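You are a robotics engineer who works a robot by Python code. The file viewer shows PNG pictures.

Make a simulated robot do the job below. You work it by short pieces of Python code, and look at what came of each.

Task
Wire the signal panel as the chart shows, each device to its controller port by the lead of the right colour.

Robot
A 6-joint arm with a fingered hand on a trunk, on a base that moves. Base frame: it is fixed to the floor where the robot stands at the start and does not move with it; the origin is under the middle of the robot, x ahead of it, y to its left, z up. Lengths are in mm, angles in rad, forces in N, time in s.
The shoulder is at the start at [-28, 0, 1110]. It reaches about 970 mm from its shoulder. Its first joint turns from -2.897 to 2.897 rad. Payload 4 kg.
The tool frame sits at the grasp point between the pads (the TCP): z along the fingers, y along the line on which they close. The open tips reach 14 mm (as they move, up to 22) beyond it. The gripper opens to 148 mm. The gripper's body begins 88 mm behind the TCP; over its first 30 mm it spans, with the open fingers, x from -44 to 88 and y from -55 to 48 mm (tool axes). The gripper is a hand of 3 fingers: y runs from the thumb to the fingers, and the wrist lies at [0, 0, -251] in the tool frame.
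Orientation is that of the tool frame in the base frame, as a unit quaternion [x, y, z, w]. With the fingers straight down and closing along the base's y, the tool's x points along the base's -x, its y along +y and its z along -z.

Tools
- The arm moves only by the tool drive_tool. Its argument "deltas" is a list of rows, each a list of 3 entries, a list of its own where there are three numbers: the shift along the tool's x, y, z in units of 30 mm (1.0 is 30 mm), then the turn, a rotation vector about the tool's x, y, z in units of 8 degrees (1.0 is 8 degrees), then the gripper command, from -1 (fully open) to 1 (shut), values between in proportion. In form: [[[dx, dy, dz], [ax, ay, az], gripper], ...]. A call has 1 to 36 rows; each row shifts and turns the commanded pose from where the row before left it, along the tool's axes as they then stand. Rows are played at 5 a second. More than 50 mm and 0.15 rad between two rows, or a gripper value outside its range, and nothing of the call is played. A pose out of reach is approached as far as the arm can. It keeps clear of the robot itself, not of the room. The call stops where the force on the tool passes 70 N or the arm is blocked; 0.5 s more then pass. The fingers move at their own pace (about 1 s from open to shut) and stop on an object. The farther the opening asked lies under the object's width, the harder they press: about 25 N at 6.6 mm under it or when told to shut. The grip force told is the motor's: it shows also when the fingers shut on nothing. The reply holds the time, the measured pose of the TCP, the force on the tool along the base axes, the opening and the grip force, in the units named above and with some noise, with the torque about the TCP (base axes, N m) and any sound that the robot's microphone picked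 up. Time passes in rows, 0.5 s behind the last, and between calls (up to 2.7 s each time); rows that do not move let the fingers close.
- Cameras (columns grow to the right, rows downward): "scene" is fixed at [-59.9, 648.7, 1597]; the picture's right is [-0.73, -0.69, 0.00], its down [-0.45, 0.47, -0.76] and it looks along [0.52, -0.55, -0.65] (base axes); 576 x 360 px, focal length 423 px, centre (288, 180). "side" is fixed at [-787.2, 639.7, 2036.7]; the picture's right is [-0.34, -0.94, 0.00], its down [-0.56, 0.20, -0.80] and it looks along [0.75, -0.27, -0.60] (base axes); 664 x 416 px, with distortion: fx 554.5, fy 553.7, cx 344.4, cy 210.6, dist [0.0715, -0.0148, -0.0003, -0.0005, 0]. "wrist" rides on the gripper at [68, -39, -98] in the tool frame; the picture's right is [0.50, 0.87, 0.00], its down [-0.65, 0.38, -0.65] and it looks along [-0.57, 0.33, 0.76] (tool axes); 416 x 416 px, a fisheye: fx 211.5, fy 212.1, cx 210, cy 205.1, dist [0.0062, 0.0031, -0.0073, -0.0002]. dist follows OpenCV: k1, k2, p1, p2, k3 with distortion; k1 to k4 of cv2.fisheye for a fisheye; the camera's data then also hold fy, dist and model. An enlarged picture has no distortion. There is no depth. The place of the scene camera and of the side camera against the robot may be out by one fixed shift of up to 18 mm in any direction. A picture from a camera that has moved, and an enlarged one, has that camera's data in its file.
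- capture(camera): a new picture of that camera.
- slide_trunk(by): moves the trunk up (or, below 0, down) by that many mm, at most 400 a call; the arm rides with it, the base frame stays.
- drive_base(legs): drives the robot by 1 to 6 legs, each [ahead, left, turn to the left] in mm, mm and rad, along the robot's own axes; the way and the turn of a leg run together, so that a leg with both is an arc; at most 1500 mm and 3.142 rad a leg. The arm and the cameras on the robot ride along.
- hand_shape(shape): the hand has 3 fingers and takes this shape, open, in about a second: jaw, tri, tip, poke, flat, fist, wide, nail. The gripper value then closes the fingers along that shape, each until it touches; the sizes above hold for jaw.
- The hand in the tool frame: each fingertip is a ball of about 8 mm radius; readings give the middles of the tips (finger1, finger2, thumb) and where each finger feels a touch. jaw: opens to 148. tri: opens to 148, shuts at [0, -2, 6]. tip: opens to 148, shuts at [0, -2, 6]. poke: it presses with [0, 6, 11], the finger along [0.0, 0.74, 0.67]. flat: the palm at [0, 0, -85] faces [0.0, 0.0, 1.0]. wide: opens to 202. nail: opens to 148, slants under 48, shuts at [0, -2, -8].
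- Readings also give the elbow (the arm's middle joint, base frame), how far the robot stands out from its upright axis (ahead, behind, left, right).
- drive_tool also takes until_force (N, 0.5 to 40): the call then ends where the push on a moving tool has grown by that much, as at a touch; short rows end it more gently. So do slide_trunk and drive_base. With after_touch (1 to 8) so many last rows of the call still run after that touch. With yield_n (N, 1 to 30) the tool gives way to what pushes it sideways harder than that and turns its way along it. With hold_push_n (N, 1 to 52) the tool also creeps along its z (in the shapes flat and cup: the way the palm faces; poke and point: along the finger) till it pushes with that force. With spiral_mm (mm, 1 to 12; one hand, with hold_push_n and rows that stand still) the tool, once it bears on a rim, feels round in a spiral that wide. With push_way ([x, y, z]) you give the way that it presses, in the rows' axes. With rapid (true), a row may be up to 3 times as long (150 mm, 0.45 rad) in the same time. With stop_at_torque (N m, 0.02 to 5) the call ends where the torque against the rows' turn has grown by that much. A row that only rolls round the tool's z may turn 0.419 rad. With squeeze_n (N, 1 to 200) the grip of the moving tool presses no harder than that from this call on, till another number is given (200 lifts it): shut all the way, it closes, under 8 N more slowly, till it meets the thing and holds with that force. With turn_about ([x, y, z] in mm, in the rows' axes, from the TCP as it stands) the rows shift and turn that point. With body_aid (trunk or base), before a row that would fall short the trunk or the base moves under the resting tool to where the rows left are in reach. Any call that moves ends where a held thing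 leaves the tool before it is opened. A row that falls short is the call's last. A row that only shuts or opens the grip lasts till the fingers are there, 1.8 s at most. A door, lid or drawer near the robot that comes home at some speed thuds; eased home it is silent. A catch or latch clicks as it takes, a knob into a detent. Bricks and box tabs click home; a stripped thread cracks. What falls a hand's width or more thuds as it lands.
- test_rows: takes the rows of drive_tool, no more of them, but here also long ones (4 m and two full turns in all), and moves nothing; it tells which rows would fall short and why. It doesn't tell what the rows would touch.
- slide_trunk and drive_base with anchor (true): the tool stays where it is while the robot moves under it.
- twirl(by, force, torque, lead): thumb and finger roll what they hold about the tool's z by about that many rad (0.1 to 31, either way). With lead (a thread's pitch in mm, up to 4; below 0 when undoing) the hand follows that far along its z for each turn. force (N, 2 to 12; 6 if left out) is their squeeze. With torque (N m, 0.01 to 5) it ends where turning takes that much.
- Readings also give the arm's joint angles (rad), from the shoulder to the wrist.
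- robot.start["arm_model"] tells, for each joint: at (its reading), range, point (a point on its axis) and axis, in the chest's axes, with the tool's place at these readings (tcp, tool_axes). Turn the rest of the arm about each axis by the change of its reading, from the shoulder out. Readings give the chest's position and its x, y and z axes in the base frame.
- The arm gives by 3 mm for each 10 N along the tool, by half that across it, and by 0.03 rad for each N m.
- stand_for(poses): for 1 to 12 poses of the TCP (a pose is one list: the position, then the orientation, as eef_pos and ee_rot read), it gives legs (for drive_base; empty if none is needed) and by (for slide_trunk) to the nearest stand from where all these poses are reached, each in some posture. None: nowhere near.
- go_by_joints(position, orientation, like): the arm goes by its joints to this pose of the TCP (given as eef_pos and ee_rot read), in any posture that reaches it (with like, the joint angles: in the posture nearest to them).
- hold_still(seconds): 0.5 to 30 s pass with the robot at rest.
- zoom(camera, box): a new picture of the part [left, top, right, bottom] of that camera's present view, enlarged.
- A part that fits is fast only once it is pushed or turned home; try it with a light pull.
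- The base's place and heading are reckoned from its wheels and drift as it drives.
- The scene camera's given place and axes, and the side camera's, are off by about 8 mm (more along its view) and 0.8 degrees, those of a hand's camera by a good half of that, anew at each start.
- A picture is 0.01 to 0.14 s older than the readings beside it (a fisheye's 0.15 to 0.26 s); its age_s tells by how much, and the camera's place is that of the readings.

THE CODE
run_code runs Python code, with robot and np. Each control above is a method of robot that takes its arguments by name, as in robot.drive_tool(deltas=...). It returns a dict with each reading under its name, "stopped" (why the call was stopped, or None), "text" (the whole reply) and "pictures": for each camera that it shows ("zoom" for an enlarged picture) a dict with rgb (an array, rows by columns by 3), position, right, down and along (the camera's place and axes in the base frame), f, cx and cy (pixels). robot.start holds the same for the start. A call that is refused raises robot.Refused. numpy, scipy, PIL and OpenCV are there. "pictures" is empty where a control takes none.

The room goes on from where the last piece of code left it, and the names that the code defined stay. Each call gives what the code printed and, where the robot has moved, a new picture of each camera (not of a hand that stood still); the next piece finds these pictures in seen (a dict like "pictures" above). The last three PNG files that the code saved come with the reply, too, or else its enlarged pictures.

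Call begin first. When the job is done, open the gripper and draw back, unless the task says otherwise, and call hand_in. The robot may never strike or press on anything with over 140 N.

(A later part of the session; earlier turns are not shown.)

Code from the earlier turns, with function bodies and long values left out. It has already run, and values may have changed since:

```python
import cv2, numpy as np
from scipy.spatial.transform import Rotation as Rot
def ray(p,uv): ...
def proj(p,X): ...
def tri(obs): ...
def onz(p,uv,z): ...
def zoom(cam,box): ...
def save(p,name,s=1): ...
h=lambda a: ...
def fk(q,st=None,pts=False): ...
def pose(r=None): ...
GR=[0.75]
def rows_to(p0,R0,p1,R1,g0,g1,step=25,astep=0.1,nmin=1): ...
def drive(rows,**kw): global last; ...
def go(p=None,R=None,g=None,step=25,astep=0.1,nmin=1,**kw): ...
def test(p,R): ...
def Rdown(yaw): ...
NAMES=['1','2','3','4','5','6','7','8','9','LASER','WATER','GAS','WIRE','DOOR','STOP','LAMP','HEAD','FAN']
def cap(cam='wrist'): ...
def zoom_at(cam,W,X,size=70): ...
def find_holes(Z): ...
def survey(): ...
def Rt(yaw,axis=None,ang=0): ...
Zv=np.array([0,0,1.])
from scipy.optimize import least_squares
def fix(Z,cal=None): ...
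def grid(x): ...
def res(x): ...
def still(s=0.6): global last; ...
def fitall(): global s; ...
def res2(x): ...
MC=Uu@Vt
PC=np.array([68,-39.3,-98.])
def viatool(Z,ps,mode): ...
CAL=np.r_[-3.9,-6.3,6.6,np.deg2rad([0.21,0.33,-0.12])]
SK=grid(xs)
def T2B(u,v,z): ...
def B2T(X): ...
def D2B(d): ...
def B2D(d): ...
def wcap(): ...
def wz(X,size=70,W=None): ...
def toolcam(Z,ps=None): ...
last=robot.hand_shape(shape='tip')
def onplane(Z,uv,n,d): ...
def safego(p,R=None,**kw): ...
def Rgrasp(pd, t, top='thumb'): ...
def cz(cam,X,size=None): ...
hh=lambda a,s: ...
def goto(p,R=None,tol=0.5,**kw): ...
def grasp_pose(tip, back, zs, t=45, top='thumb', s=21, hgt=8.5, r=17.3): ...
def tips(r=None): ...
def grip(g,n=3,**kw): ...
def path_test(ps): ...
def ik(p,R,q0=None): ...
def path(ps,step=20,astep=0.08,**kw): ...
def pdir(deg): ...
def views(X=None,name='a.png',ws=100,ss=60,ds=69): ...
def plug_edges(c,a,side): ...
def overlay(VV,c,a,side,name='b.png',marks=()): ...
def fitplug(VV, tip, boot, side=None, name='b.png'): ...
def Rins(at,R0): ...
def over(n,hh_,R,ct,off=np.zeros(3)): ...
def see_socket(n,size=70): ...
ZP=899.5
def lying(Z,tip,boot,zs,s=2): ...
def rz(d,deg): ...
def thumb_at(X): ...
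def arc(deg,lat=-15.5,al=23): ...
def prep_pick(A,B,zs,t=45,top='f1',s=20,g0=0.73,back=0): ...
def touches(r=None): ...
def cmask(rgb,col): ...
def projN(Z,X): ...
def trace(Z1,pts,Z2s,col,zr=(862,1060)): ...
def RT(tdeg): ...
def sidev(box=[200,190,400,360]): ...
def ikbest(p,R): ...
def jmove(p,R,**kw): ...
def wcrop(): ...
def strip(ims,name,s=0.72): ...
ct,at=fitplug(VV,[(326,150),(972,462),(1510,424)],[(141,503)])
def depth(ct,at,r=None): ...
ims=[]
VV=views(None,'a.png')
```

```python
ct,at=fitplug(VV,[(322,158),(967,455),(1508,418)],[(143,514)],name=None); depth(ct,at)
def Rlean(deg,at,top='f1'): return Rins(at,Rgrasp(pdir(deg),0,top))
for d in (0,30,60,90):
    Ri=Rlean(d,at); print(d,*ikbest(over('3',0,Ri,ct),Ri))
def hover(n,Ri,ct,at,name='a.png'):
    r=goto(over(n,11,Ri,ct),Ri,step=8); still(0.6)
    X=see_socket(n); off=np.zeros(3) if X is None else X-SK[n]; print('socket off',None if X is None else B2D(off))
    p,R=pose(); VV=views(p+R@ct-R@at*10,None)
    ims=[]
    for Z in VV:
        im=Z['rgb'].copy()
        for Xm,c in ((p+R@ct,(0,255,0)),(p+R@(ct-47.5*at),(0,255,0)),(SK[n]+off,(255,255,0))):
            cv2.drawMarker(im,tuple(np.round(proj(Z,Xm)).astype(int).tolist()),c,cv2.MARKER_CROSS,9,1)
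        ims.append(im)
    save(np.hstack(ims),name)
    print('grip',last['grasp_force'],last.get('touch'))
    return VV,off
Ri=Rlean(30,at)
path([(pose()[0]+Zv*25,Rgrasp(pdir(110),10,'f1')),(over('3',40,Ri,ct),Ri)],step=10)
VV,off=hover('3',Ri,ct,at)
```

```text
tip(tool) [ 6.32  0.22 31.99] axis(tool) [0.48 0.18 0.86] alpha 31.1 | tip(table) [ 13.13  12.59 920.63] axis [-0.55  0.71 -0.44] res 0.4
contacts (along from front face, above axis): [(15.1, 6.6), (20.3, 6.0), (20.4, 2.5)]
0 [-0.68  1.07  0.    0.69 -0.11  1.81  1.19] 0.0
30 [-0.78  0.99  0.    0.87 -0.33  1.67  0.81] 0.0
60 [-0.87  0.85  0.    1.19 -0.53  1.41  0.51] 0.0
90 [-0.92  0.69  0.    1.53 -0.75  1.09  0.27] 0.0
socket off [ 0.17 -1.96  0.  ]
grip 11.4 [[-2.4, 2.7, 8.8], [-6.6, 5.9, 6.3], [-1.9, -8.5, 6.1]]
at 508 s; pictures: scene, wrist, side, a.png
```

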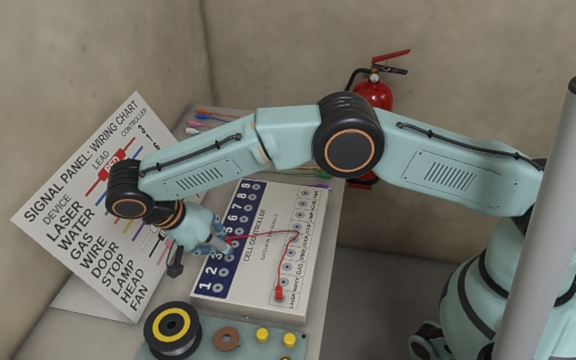

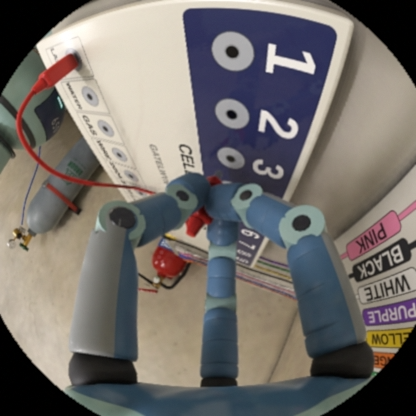

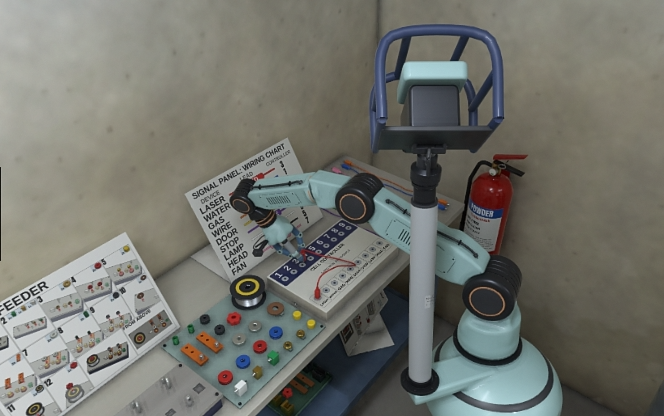

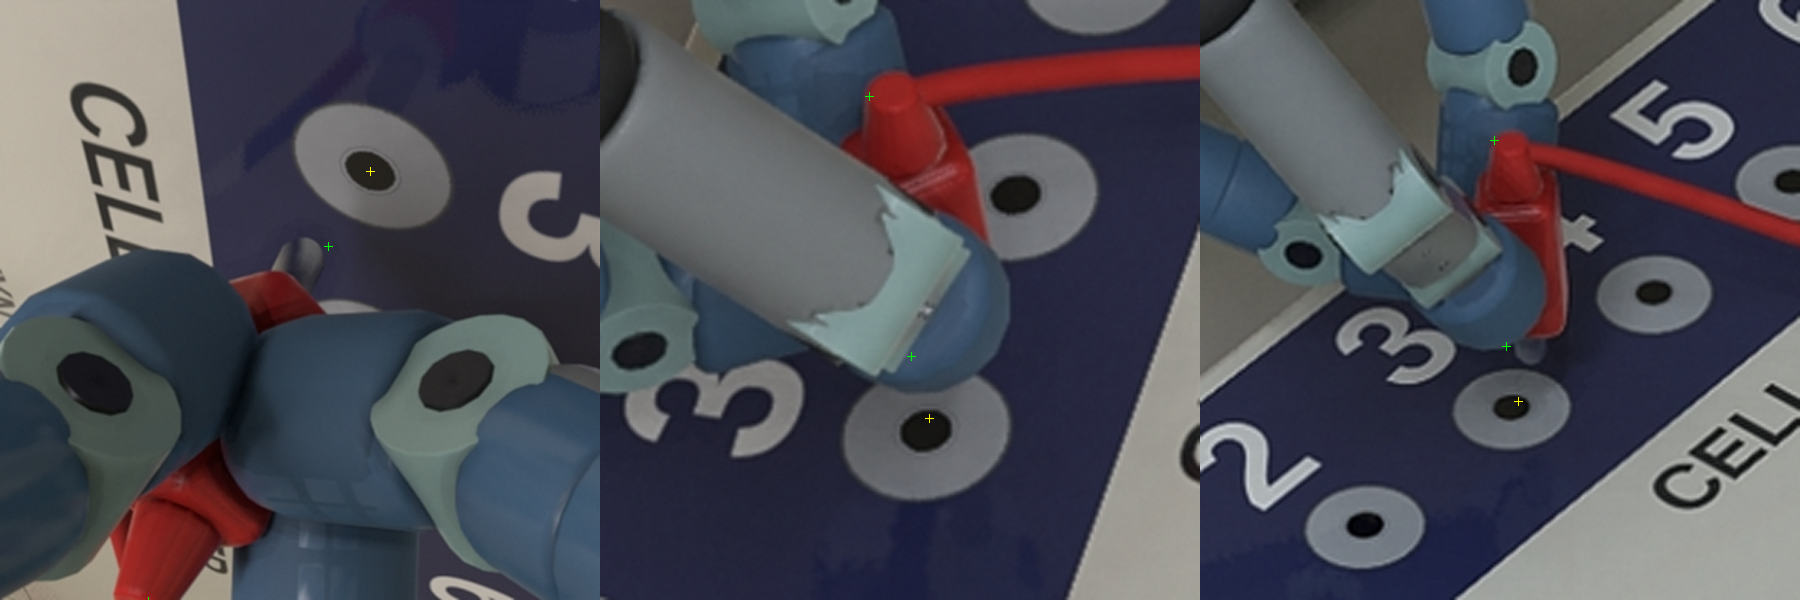

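```python
USED={'LASER'}
def socket_px(n,W):
    Z=wz(SK[n],70,W); g=cv2.GaussianBlur(Z['rgb'].max(2).astype(float),(0,0),1.0)
    q=proj(Z,SK[n]); dv=SK[n]-Z['position']; D=np.linalg.norm(dv); sc_=Z['f']/D
    yy,xx=np.mgrid[:g.shape[0],:g.shape[1]]; near=np.hypot(xx-q[0],yy-q[1])<6.5*sc_
    if near.sum()<50: return None
    lo=np.percentile(g[near],3); hi=np.percentile(g[near],75)
    if lo>0.45*hi: return None
    m=((g<(lo+hi)/2)).astype(np.uint8)
    k,lab,st,ce=cv2.connectedComponentsWithStats(m); best=None
    A0=np.pi*3.1**2*sc_**2*(abs(dv[2])/D)/(dv@Z['along']/D)**3
    for i in range(1,k):
        if 0.72<st[i,4]/A0<1.3:
            d=np.linalg.norm(onz(Z,ce[i],SK[n][2])-SK[n])
            if d<6 and (best is None or d<best[0]): best=(d,ce[i])
    return None if best is None else (Z,best[1])
def wrist_shift(nmax=6):
    W=wcap(); cand=[]
    for n in NAMES:
        if n in USED: continue
        uv=proj(W,SK[n])
        if np.hypot(uv[0]-208,uv[1]-208)<175: cand.append((np.linalg.norm(SK[n]-W['position']),n))
    ob=[]
    for d,n in sorted(cand):
        s_=socket_px(n,W)
        if s_: ob.append((n,)+s_)
        if len(ob)>=nmax: break
    def rs(x):
        out=list(x/2.0*0.15)
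        for n,Z,c in ob:
            Z=dict(Z);Z['position']=Z['position']+x; out+=list((proj(Z,SK[n])-c)*np.linalg.norm(SK[n]-Z['position'])/Z['f'])
        return np.array(out)
    s_=least_squares(rs,np.zeros(3),loss='soft_l1',f_scale=0.3)
    print('wrist shift',B2D(s_.x),[o[0] for o in ob],'res',np.abs(s_.fun[3:]).max().round(2) if ob else None)
    return s_.x
sh=wrist_shift(); VV[0]['position']=VV[0]['position']+sh
ct,at=fitplug(VV,[(300,258),(1528,349)],[(895,88),(1511,138)]); depth(ct,at); print(B2T(SK['3']))
```

```text
wrist shift [-0.47  1.3  -0.84] ['1', '2', '3', 'WATER', 'GAS', 'WIRE'] res 0.32
tip(tool) [ 3.78 -2.08 33.87] axis(tool) [0.48 0.15 0.86] alpha 30.4 | tip(table) [ 59.57  75.02 913.63] axis [-0.03  0.01 -1.  ] res 0.28
contacts (along from front face, above axis): [(16.4, 10.2), (20.0, 9.9), (20.2, 6.4)]
[ 62.86  76.5  899.38]
at 508 s; pictures: b.png
```

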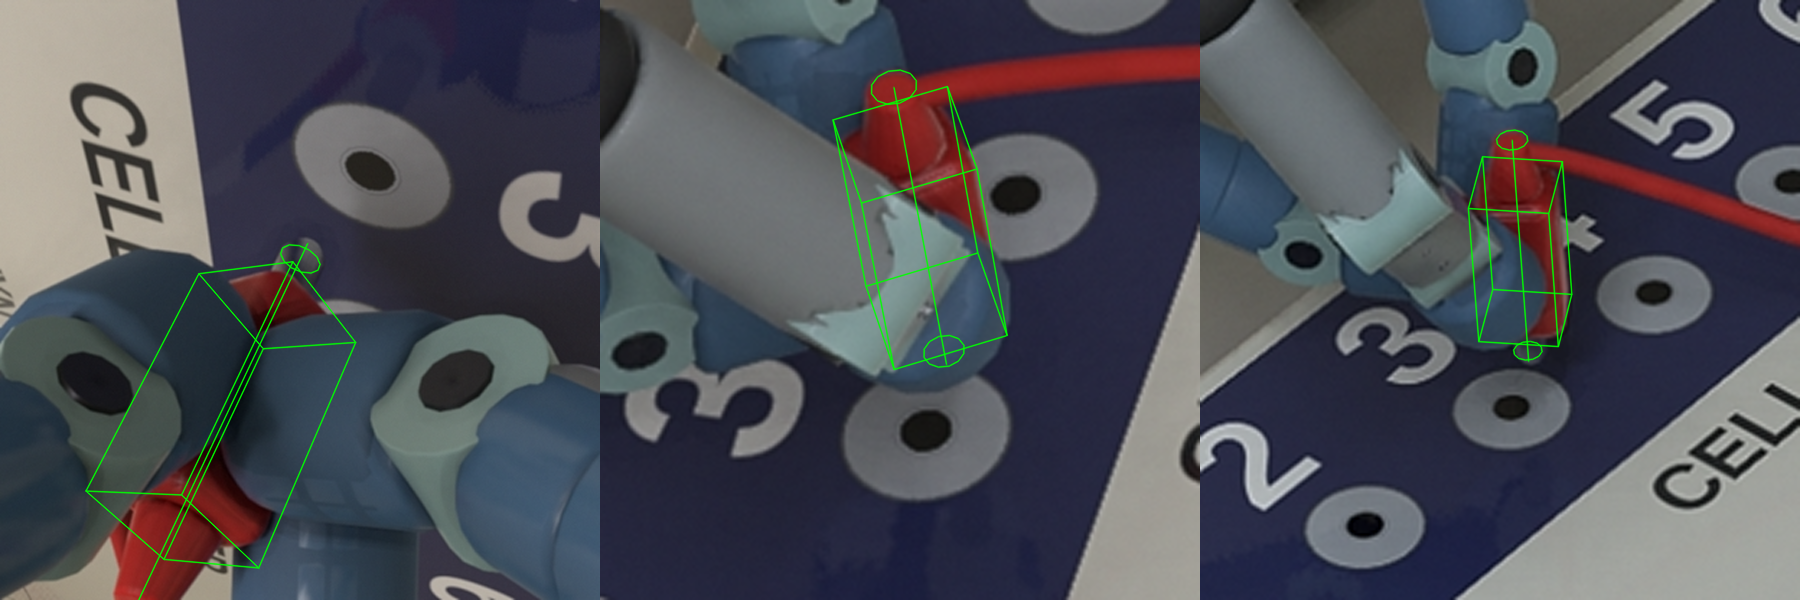

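```python
def insert(n,ct,at,push=12,spiral=3,name='a.png'):
    p,R=pose(); Ri=Rins(at,R)
    r=goto(over(n,6,Ri,ct),Ri,step=4); r=goto(over(n,1.5,Ri,ct),Ri,step=2)
    p,R=pose(); print('before',B2T(p+R@ct)-B2T(SK[n]),r['wrist_force']); a=wcrop()
    r=drive([[[0,0,0],[0,0,0],1.0]]*10,hold_push_n=push,spiral_mm=spiral,push_way=[float(x) for x in at])
    p,R=pose(); print('after',B2T(p+R@ct)-B2T(SK[n]),'heard',r.get('heard'),r.get('the tool went since the first touch'),r.get('mean force'),r['grasp_force'],r.get('touch'),r['clock'])
    VV=views(p+R@ct-R@at*12,None); save(np.hstack([cv2.resize(a,(600,600))]+[Z['rgb'] for Z in VV]),name,0.8)
    return r
r=insert('3',ct,at)
```

```text
before [0.51 2.13 4.15] [0.6, 0.3, 0.2]
STOPPED: stopped in row 10: the held thing left the tool; the commanded pose is now the measured one
after [-1.74  0.48 -6.45] heard None [-0.4, -1.8, -6.4] [-0.65, 0.62, 1.87] 16.3 None 516.1
at 516 s; pictures: scene, wrist, side, a.png
```

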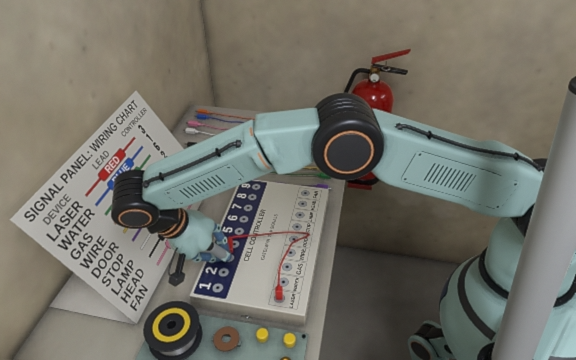

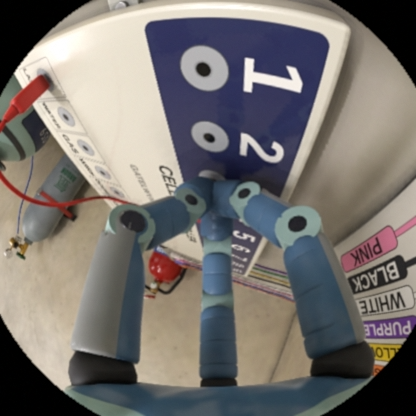

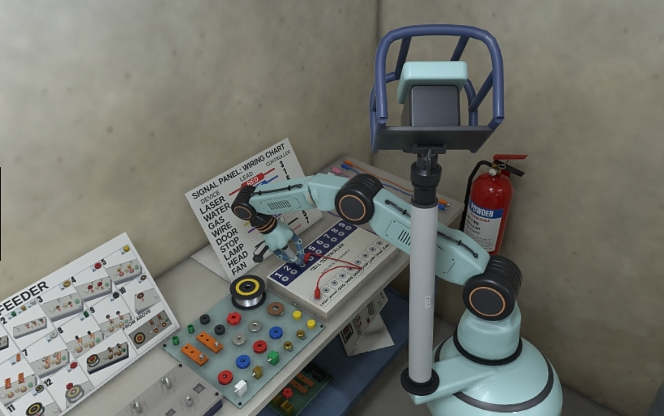

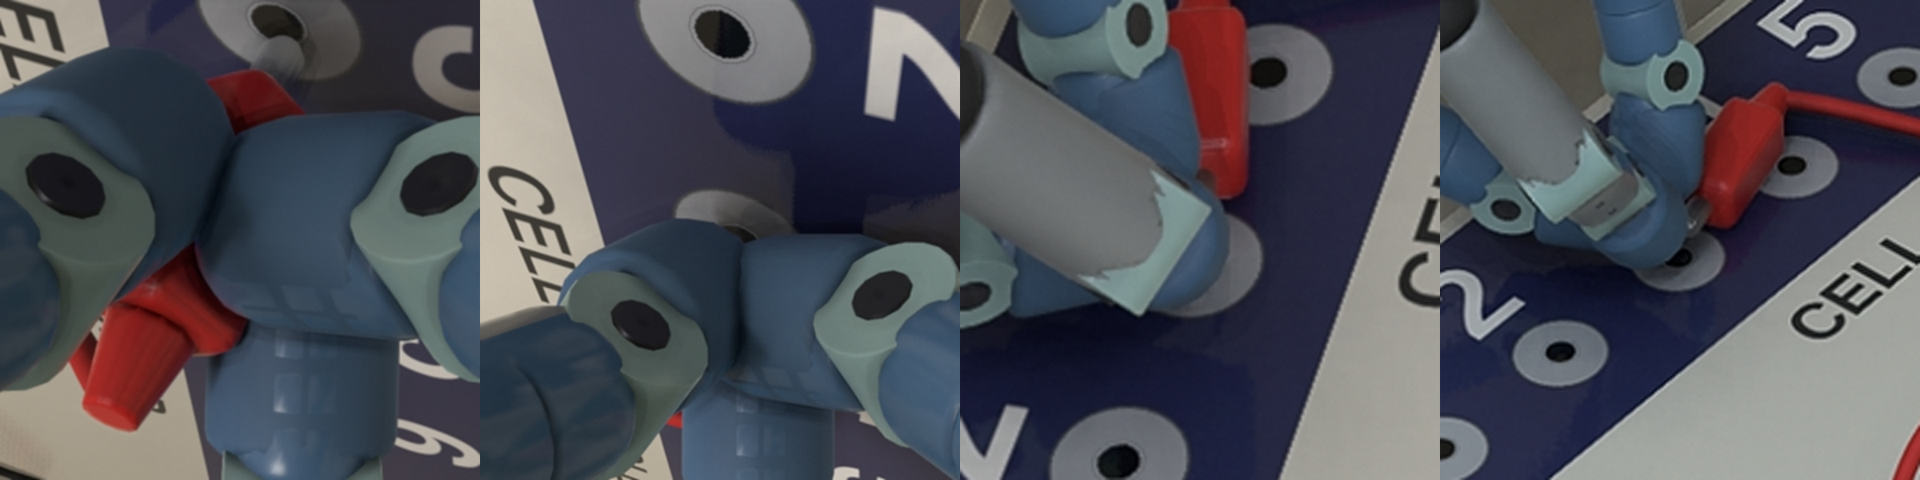

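```python
still(1); r=go(pose()[0]+Zv*40,step=8); grip(0.2,4)
jmove(T2B(45,40,1020),Rdown(92.5),astep=0.12); still()
save(sidev([250,190,420,330]),'b.png',1.5)
LB=wz(T2B(40,40,906),130); save(LB,'a.png',2)
```

```text
0.2 w 58.8 F 0.2 tips [[31.4, 19.4, 5.6], [-32.0, 19.2, 5.5], [0.6, -38.1, 5.6]] touch None wf [0.07, 0.18, -0.08]
at 524 s; pictures: scene, wrist, side, b.png, a.png
```

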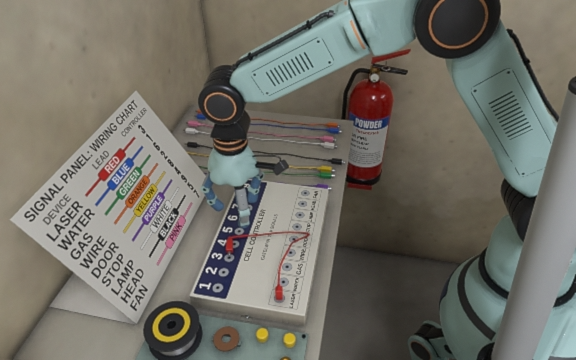

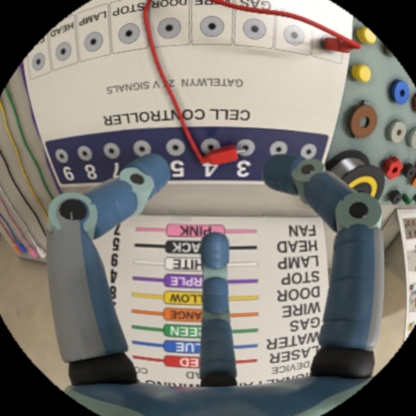

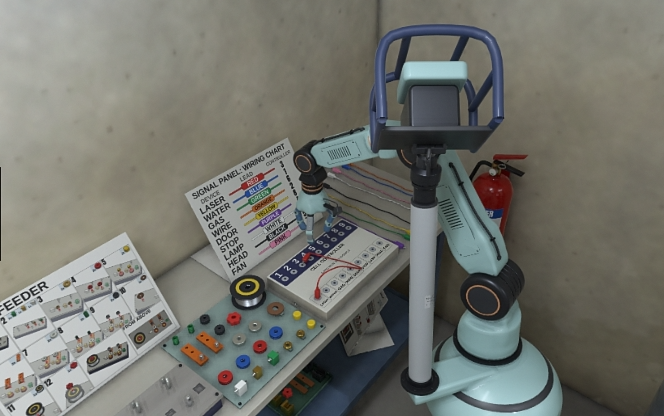

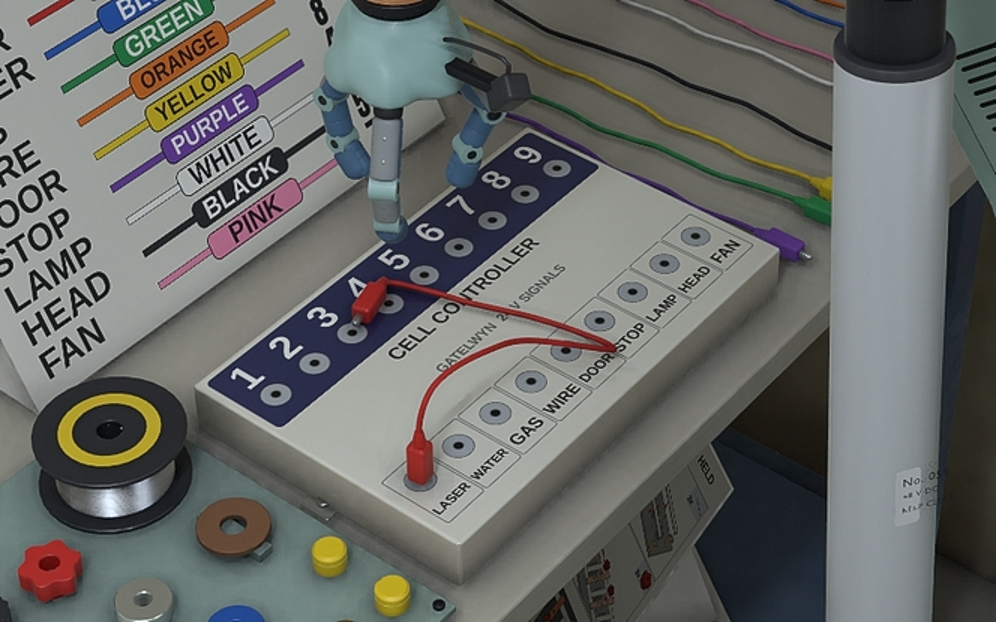

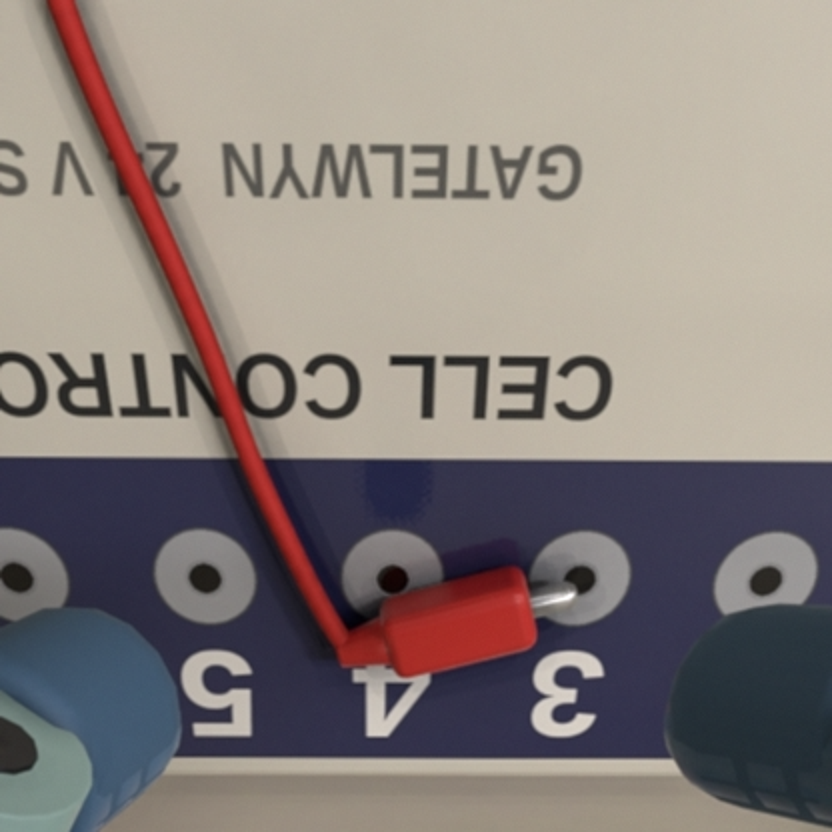

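```python
import io,contextlib
def quiet(f,*a,**k):
    with contextlib.redirect_stdout(io.StringIO()): return f(*a,**k)
def truecam():
    W=wcap(); return W['position'],W['position']+quiet(wrist_shift,4)
def rel(d,n=2,wait=3):
    p0,R0=pose(); return drive(rows_to(p0,R0,p0+D2B(d),R0,GR[0],GR[0],nmin=n)+[[[0,0,0],[0,0,0],GR[0]]]*wait)
Rx=Rgrasp(pdir(30),-30,'f1')
jmove(T2B(63,-40,975),Rx,astep=0.12); still(1)
e0=pose()[0]; c0,t0=truecam(); cum=np.zeros(3)
print('cmd | eef | cam reported | cam true')
for d in [(0,0,-8),(0,1,0),(0,1,0),(0,1,0),(0,-1,0),(0,-1,0),(0,-1,0),(0,-1,0),(1,0,0),(1,0,0),(-1,0,0),(-1,0,0),(0,0,-3),(0,0,-3),(0,0,0)]:
    rel(np.array(d,float)); cum+=d; c,t_=truecam()
    print(cum,B2D(pose()[0]-e0),B2D(c-c0),B2D(t_-t0))
save(cap(),'a.png')
```

```text
cmd | eef | cam reported | cam true
[ 0.  0. -8.] [-0.44  0.05 -9.5 ] [ 0.11 -0.41 -6.52] [-0.35 -0.72 -8.14]
[ 0.  1. -8.] [ 0.18 -0.47 -9.1 ] [ 0.52  0.26 -7.6 ] [-0.1   0.33 -8.42]
[ 0.  2. -8.] [ -1.72   1.21 -10.1 ] [-0.72  1.3  -8.  ] [-0.26  1.19 -8.38]
[ 0.  3. -8.] [-0.65  1.96 -9.6 ] [ 0.51  3.   -8.61] [-0.71  2.4  -8.28]
[ 0.  2. -8.] [ -1.43   0.55 -10.  ] [-0.39  2.73 -8.1 ] [-0.25  1.39 -8.47]
[ 0.  1. -8.] [-1.33  0.14 -9.9 ] [-0.21  2.27 -8.  ] [-0.04  0.64 -8.42]
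[ 0.  0. -8.] [-1.04 -0.88 -9.8 ] [ 0.65  0.04 -7.51] [-0.27  0.23 -8.22]
[ 0. -1. -8.] [-0.34 -2.39 -8.7 ] [ 0.59 -0.61 -7.62] [-0.15 -1.02 -7.99]
[ 1. -1. -8.] [ 0.97 -1.45 -9.  ] [ 2.32 -1.23 -8.32] [ 1.   -1.85 -8.04]
[ 2. -1. -8.] [ 1.13 -2.5  -8.7 ] [ 2.89 -1.83 -8.13] [ 1.88 -1.65 -7.95]
[ 1. -1. -8.] [ 0.16 -2.35 -8.7 ] [ 1.22 -0.91 -7.91] [ 1.16 -1.54 -8.05]
[ 0. -1. -8.] [-1.51 -2.   -9.9 ] [ 0.75 -1.44 -7.7 ] [ 0.28 -0.85 -8.93]
[  0.  -1. -11.] [ -0.65  -2.32 -12.  ] [  1.15  -0.62 -10.  ] [  0.2   -1.41 -11.25]
[  0.  -1. -14.] [ -0.84  -2.43 -16.6 ] [  0.29  -1.25 -14.51] [  0.03  -1.54 -14.84]
[  0.  -1. -14.] [ -0.84  -2.43 -16.5 ] [  0.29  -1.25 -14.51] [  0.04  -1.53 -14.73]
at 545 s; pictures: scene, wrist, side, a.png
```

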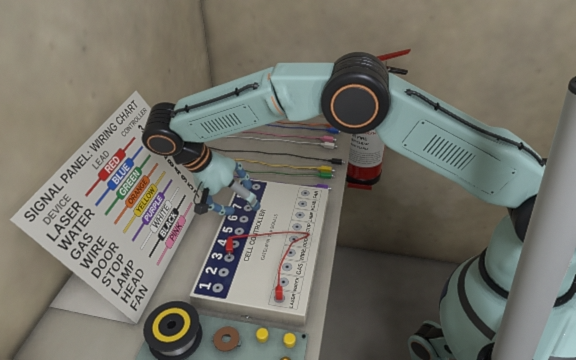

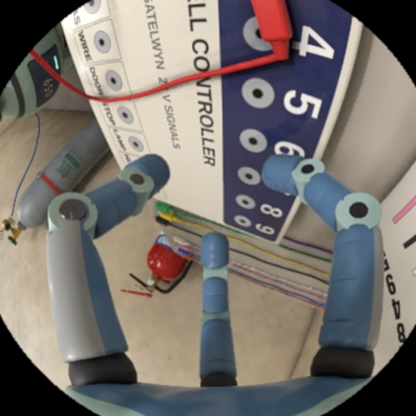

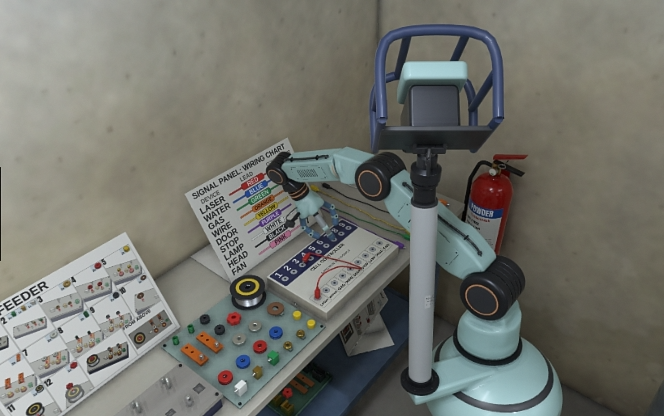

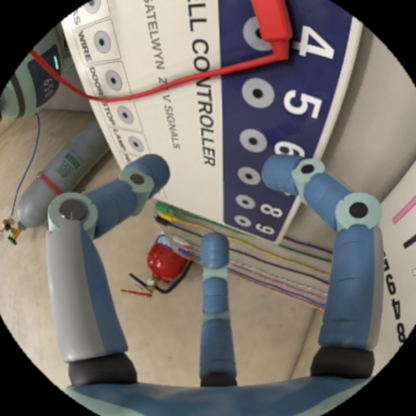

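```python
PCAL=PC+MC@CAL[:3]; MCAL=MC@Rot.from_rotvec(CAL[3:]).as_matrix()
def campose(W):
    R=np.column_stack([W['right'],W['down'],W['along']])@MCAL.T
    return W['position']-R@PCAL,R
def views(X=None,name='a.png',ws=110,ss=60,ds=69,shift=None):
    W=wcap()
    if shift is not None: W['position']=W['position']+shift
    p,R=campose(W); X=p+R[:,2]*10 if X is None else X
    Vw=wz(X,ws,W)
    if shift is not None: Vw['position']=Vw['position']+shift
    out=[]
    for Z in (Vw,cz('scene',X,ss),cz('side',X,ds)):
        Z=dict(Z)
        if Z['rgb'].shape[1]>416:
            u,v=proj(Z,X); H,Wd=Z['rgb'].shape[:2]
            l=int(np.clip(u-104,0,Wd-208)); t=int(np.clip(v-104,0,H-208))
            Z['rgb']=Z['rgb'][t:t+208,l:l+208]; Z['cx']-=l; Z['cy']-=t
        k=600/Z['rgb'].shape[0]
        Z['rgb']=cv2.resize(Z['rgb'],(600,600),interpolation=cv2.INTER_CUBIC)
        Z['f']*=k; Z['cx']=(Z['cx']+.5)*k-.5; Z['cy']=(Z['cy']+.5)*k-.5
        Z['ps']=(p,R); out.append(Z)
    if name: save(np.hstack([Z['rgb'] for Z in out]),name)
    return out
def pick(A,B,zs,t=33,s=20,top='f1',up=60,name='a.png',sq=12,g0=0.70):
    p,R=grasp_pose(A,B,zs,t=t,top=top,s=s,hgt=9,r=18.5); print('ik',*ikbest(p,R))
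    drive([[[0,0,0],[0,0,0],0.55]]*3+[[[0,0,0],[0,0,0],g0]]*3)
    jmove(p+Zv*up,R,astep=0.12); safego(p+Zv*18,R,step=10); still(0.5)
    r=go(p-Zv*3,R,step=2,until_force=2.2); print('down',tips()[:,2]-zs,touches(),r['wrist_force'])
    a=wcrop()
    r=drive([[[0,0,0],[0,0,0],1.0]]*5,squeeze_n=4); print('pinch',r['grasp_force'],[None if x is None else round(x[2]-zs,1) for x in touches()])
    b=wcrop()
    p0,R0=pose(); r=drive(rows_to(p0,R0,p0+Zv*6,R0,1,1,step=2),squeeze_n=6)
    p0,R0=pose(); r=drive(rows_to(p0,R0,p0+Zv*16,R0,1,1,step=4)+[[[0,0,0],[0,0,0],1.0]]*4,squeeze_n=sq); 
    print('held',r['grasp_force'],r['fingertips'],r.get('touch'))
    c=wcrop(); strip([a,b,c],name,1.0)
A,B=lying(LB,(578,592),(341,650),ZP)
pick(A,B,ZP,name='b.png')
still(1); VV=views(None,'a.png',shift=wrist_shift())
```

```text
tip [ 61.28  73.8  906.3 ] boot [ 74.31  26.58 906.3 ] len 49.0 dir 105.4
ik [-0.4   0.76  0.    1.35  0.5   1.21 -1.21] 0.0
STOPPED: stopped in row 11: the force on the tool changed by as much as was asked; the commanded pose now lies on the row's line, as far along as the tool got
down [26.18 11.65 11.09] [None, None, array([ 53.6,  43.3, 900.2])] [0.1, 0.3, 0.6]
pinch 3.9 [np.float64(14.3), np.float64(12.0), np.float64(12.5)]
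held 11.5 [[8.4, 5.0, 6.1], [-12.0, 8.6, 5.2], [-0.3, -12.6, 4.8]] [[3.8, 7.7, 13.7], [-9.5, 4.1, 4.2], [-2.1, -9.3, 5.3]]
wrist shift [0.25 0.52 0.14] ['6', '3', '2', '1'] res 0.06
at 560 s; pictures: scene, wrist, side, b.png, a.png
```

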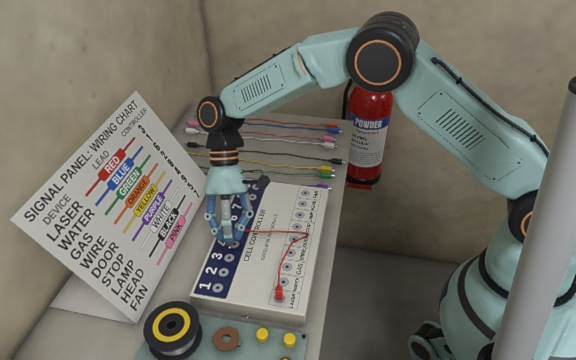

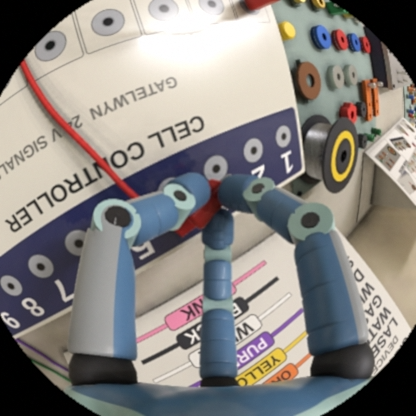

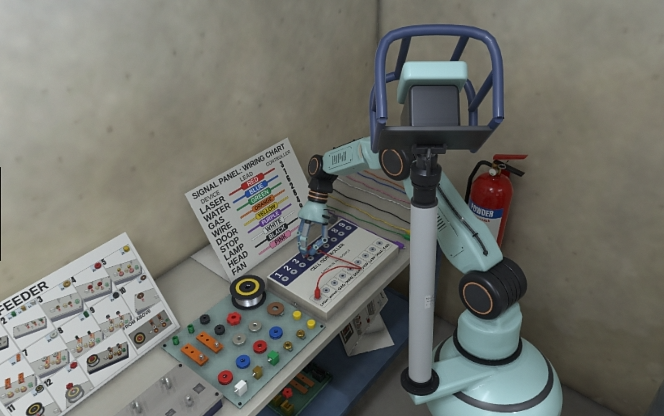

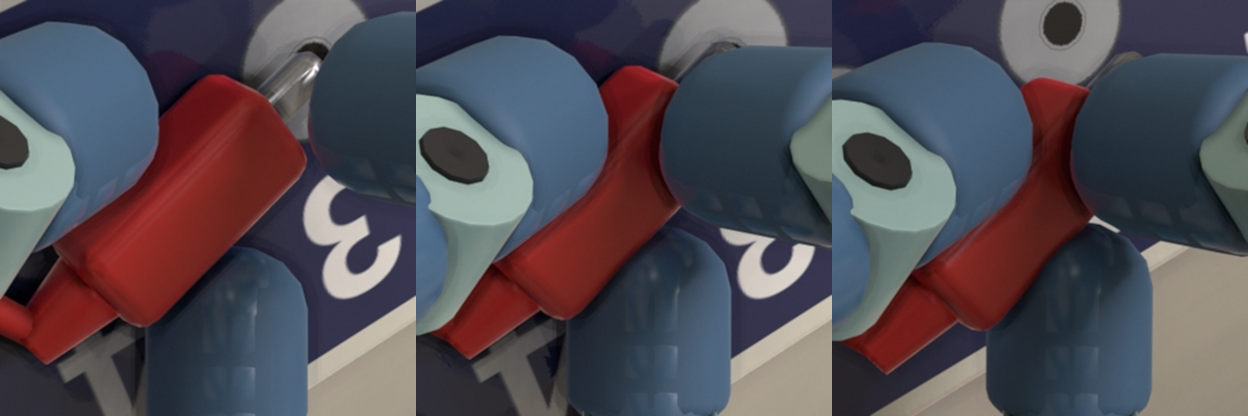

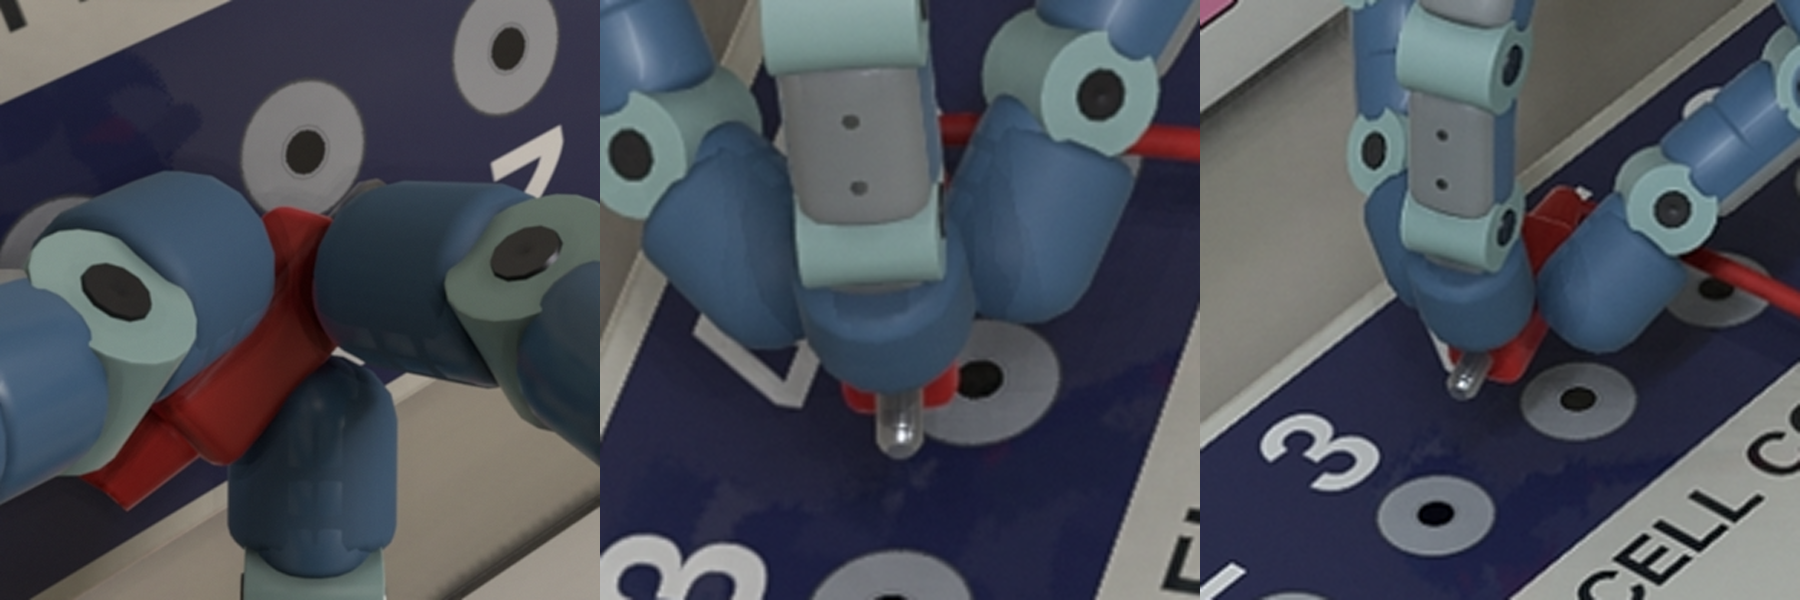

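```python
ims=[wcrop()]
for i in range(3):
    grip(1.0,4,squeeze_n=1.5); grip(1.0,5,squeeze_n=12); ims.append(wcrop())
    if not last.get('touch'): break
strip(ims,'b.png',1.0)
```

```text
1.0 w 11.4 F 1.5 tips [[8.7, 4.7, 5.2], [-13.2, 8.7, 6.4], [0.4, -13.9, 6.3]] touch [[4.7, 7.2, 14.2], [-11.2, 2.7, 6.0], [-3.6, -9.1, 6.2]] wf [0.17, 0.2, -0.17]
1.0 w 12.6 F 12.4 tips [[7.3, 5.2, 4.9], [-11.7, 7.8, 4.8], [0.1, -12.9, 4.5]] touch [[4.5, 6.0, 14.2], [-10.6, 3.8, 5.5], [-2.6, -7.8, 4.8]] wf [-0.01, 0.16, -0.03]
1.0 w 11.4 F 1.3 tips [[7.7, 4.3, 6.2], [-13.2, 9.0, 5.9], [0.3, -13.8, 5.8]] touch [None, [-9.3, 3.7, 5.6], [-3.0, -9.3, 6.2]] wf [0.04, -0.09, -0.26]
1.0 w 11.3 F 8.9 tips [[3.9, 1.8, 2.2], [-11.8, 8.0, 6.2], [-0.5, -13.0, 5.7]] touch [[-0.1, 0.8, 10.6], [-10.2, 3.1, 6.2], [-3.2, -8.9, 5.7]] wf [-0.24, -0.17, 0.14]
1.0 w 12.1 F 2.0 tips [[7.2, 4.2, 5.3], [-14.2, 9.3, 6.1], [0.1, -14.3, 6.5]] touch [None, [-10.7, 2.6, 5.9], [-3.2, -9.4, 6.6]] wf [-0.12, 0.14, -0.2]
1.0 w 11.1 F 8.5 tips [[3.6, 2.2, 2.3], [-11.5, 8.1, 5.9], [0.1, -13.6, 6.6]] touch [[-0.5, 0.1, 10.2], [-9.8, 4.6, 5.9], [-2.8, -9.5, 5.9]] wf [0.0, -0.27, -0.03]
at 567 s; pictures: scene, wrist, side, b.png
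```

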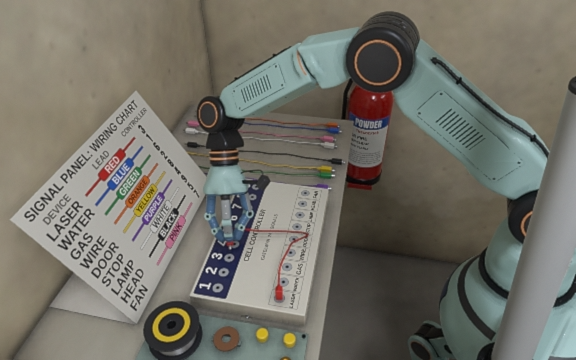

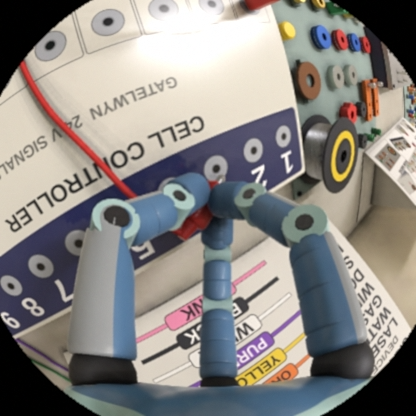

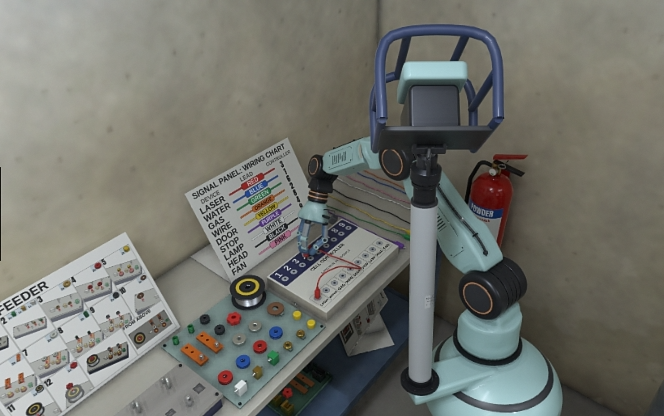

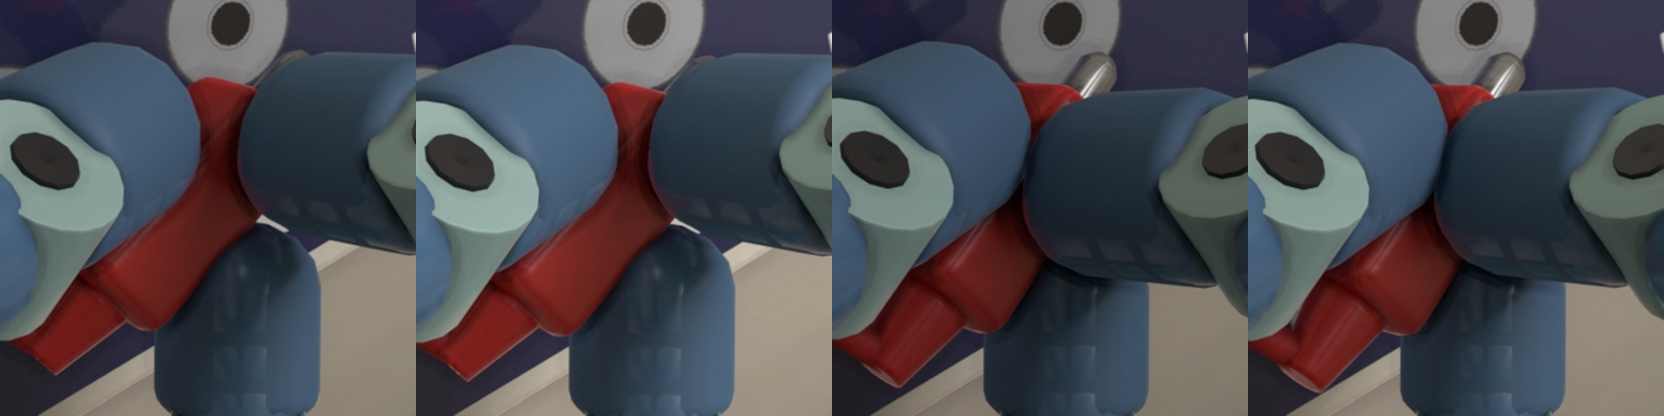

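```python
ims=[]
for i in range(3):
    grip(1.0,4,squeeze_n=1.5); grip(1.0,5,squeeze_n=16); ims.append(wcrop())
    if not last.get('touch'): break
strip(ims,'b.png',1.0); still(0.6); VV=views(None,'a.png',shift=wrist_shift())
```

```text
1.0 w 10.4 F 1.6 tips [[7.0, 4.4, 5.1], [-13.8, 8.7, 7.1], [0.8, -14.2, 6.0]] touch [None, [-11.2, 2.2, 6.0], [-3.2, -8.8, 6.2]] wf [-0.01, 0.16, -0.34]
1.0 w 10.5 F 13.5 tips [[1.2, 1.5, 0.9], [-11.5, 8.1, 6.2], [-0.4, -13.5, 5.2]] touch [[-1.9, -0.6, 9.4], [-9.6, 3.8, 6.4], [-1.6, -7.9, 5.8]] wf [0.01, 0.07, -0.33]
1.0 w 10.7 F 1.2 tips [[8.0, 2.4, 4.1], [-13.4, 8.6, 6.0], [0.7, -14.8, 5.6]] touch [None, [-9.6, 3.1, 6.3], [-3.1, -8.5, 5.7]] wf [-0.19, -0.07, -0.15]
1.0 w 9.9 F 12.2 tips [[1.3, 0.7, 1.3], [-12.2, 8.4, 5.8], [0.6, -13.5, 6.3]] touch [[-2.4, 0.2, 8.9], [-9.2, 4.1, 5.7], [-2.6, -8.5, 6.4]] wf [-0.19, 0.13, -0.19]
1.0 w 9.7 F 2.1 tips [[6.6, 2.9, 3.5], [-13.3, 9.3, 5.3], [-0.3, -14.3, 5.7]] touch [None, [-10.2, 3.5, 5.5], [-2.6, -9.0, 5.6]] wf [-0.09, 0.16, -0.1]
1.0 w 9.6 F 12.6 tips [[1.4, 0.6, 1.0], [-11.5, 7.9, 6.6], [-0.6, -12.9, 6.3]] touch [[-3.1, -0.8, 9.1], [-10.0, 3.8, 5.8], [-2.3, -8.5, 6.1]] wf [0.1, -0.12, -0.21]
wrist shift [0.31 0.61 0.15] ['6', '3', '2', '1'] res 0.07
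at 576 s; pictures: scene, wrist, side, b.png, a.png
```

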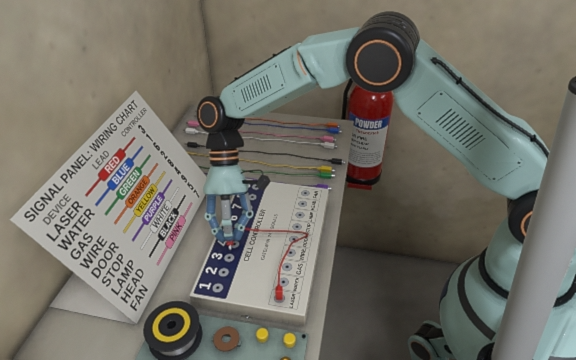

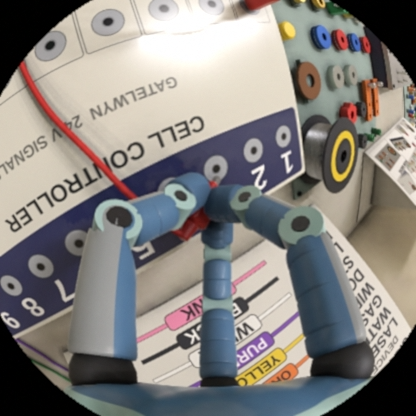

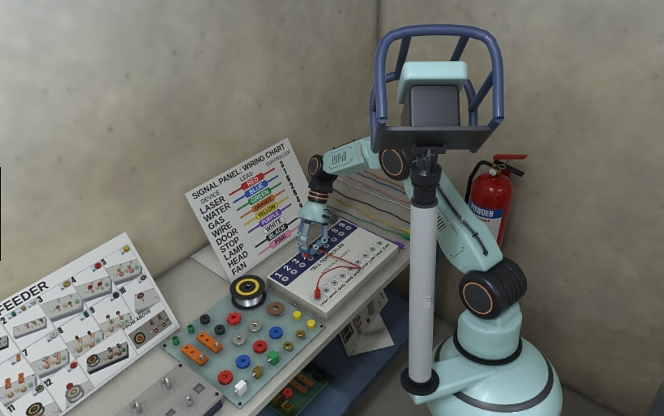

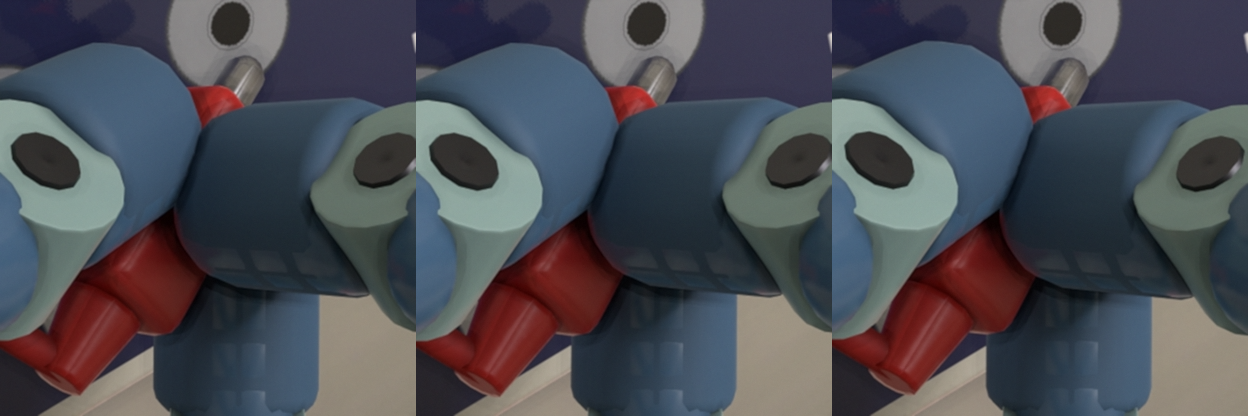

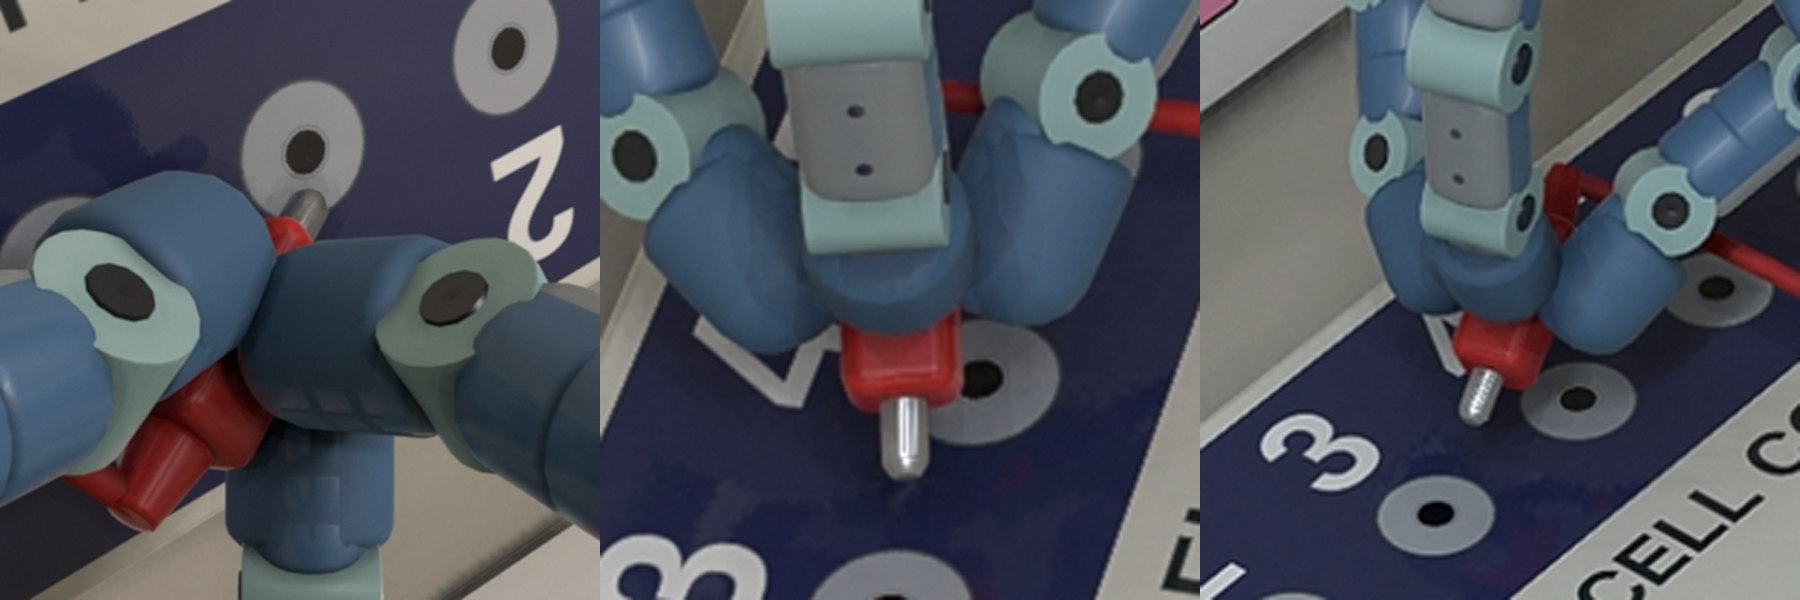

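```python
ct,at=fitplug(VV,[(308,207),(905,456),(1475,408)],[(136,513),(1565,172)],name=None); depth(ct,at)
def hover(n,Ri,ct,at,name='a.png',hgt=11):
    r=safego(over(n,hgt,Ri,ct),Ri,step=8); still(0.8)
    sh=wrist_shift(); VV=views(None,None,shift=sh,ws=120); p,R=VV[0]['ps']
    ims=[]
    for Z in VV:
        im=Z['rgb'].copy()
        for Xm,c in ((p+R@ct,(0,255,0)),(p+R@(ct-47.5*at),(0,255,0)),(SK[n],(255,255,0))):
            cv2.drawMarker(im,tuple(np.round(proj(Z,Xm)).astype(int).tolist()),c,cv2.MARKER_CROSS,9,1)
        ims.append(im)
    save(np.hstack(ims),name)
    print('grip',last['grasp_force'],last.get('touch'),'tip-socket',B2D(p+R@ct-SK[n]),'axis',B2D(R@at))
    print('marks',[[(np.round(proj(Z,X))+[600*i,0]).astype(int).tolist() for X in (p+R@ct,p+R@(ct-47.5*at))] for i,Z in enumerate(VV)])
    return VV
Ri=Rlean(30,at)
path([(pose()[0]+Zv*15,Rgrasp(pdir(95),10,'f1')),(over('3',30,Ri,ct),Ri)],step=10)
VV=hover('3',Ri,ct,at)
```

```text
tip(tool) [ 0.9   1.34 29.7 ] axis(tool) [0.42 0.23 0.88] alpha 28.5 | tip(table) [ 62.01  66.56 917.08] axis [-0.24  0.84 -0.48] res 0.68
contacts (along from front face, above axis): [(13.4, 6.0), (17.3, 4.0), (17.3, 5.1)]
wrist shift [ 0.09  0.83 -0.87] ['1', '2', '3', 'WATER', 'GAS', 'WIRE'] res 0.51
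grip 15.6 [[-1.3, -4.3, 6.9], [-10.3, 3.6, 5.2], [-2.1, -8.7, 6.6]] tip-socket [-0.87 -0.03 12.88] axis [ 0.  0. -1.]
marks [[[307, 215], [150, 496]], [[983, 376], [944, 117]], [[1555, 381], [1544, 175]]]
at 583 s; pictures: scene, wrist, side, a.png
```

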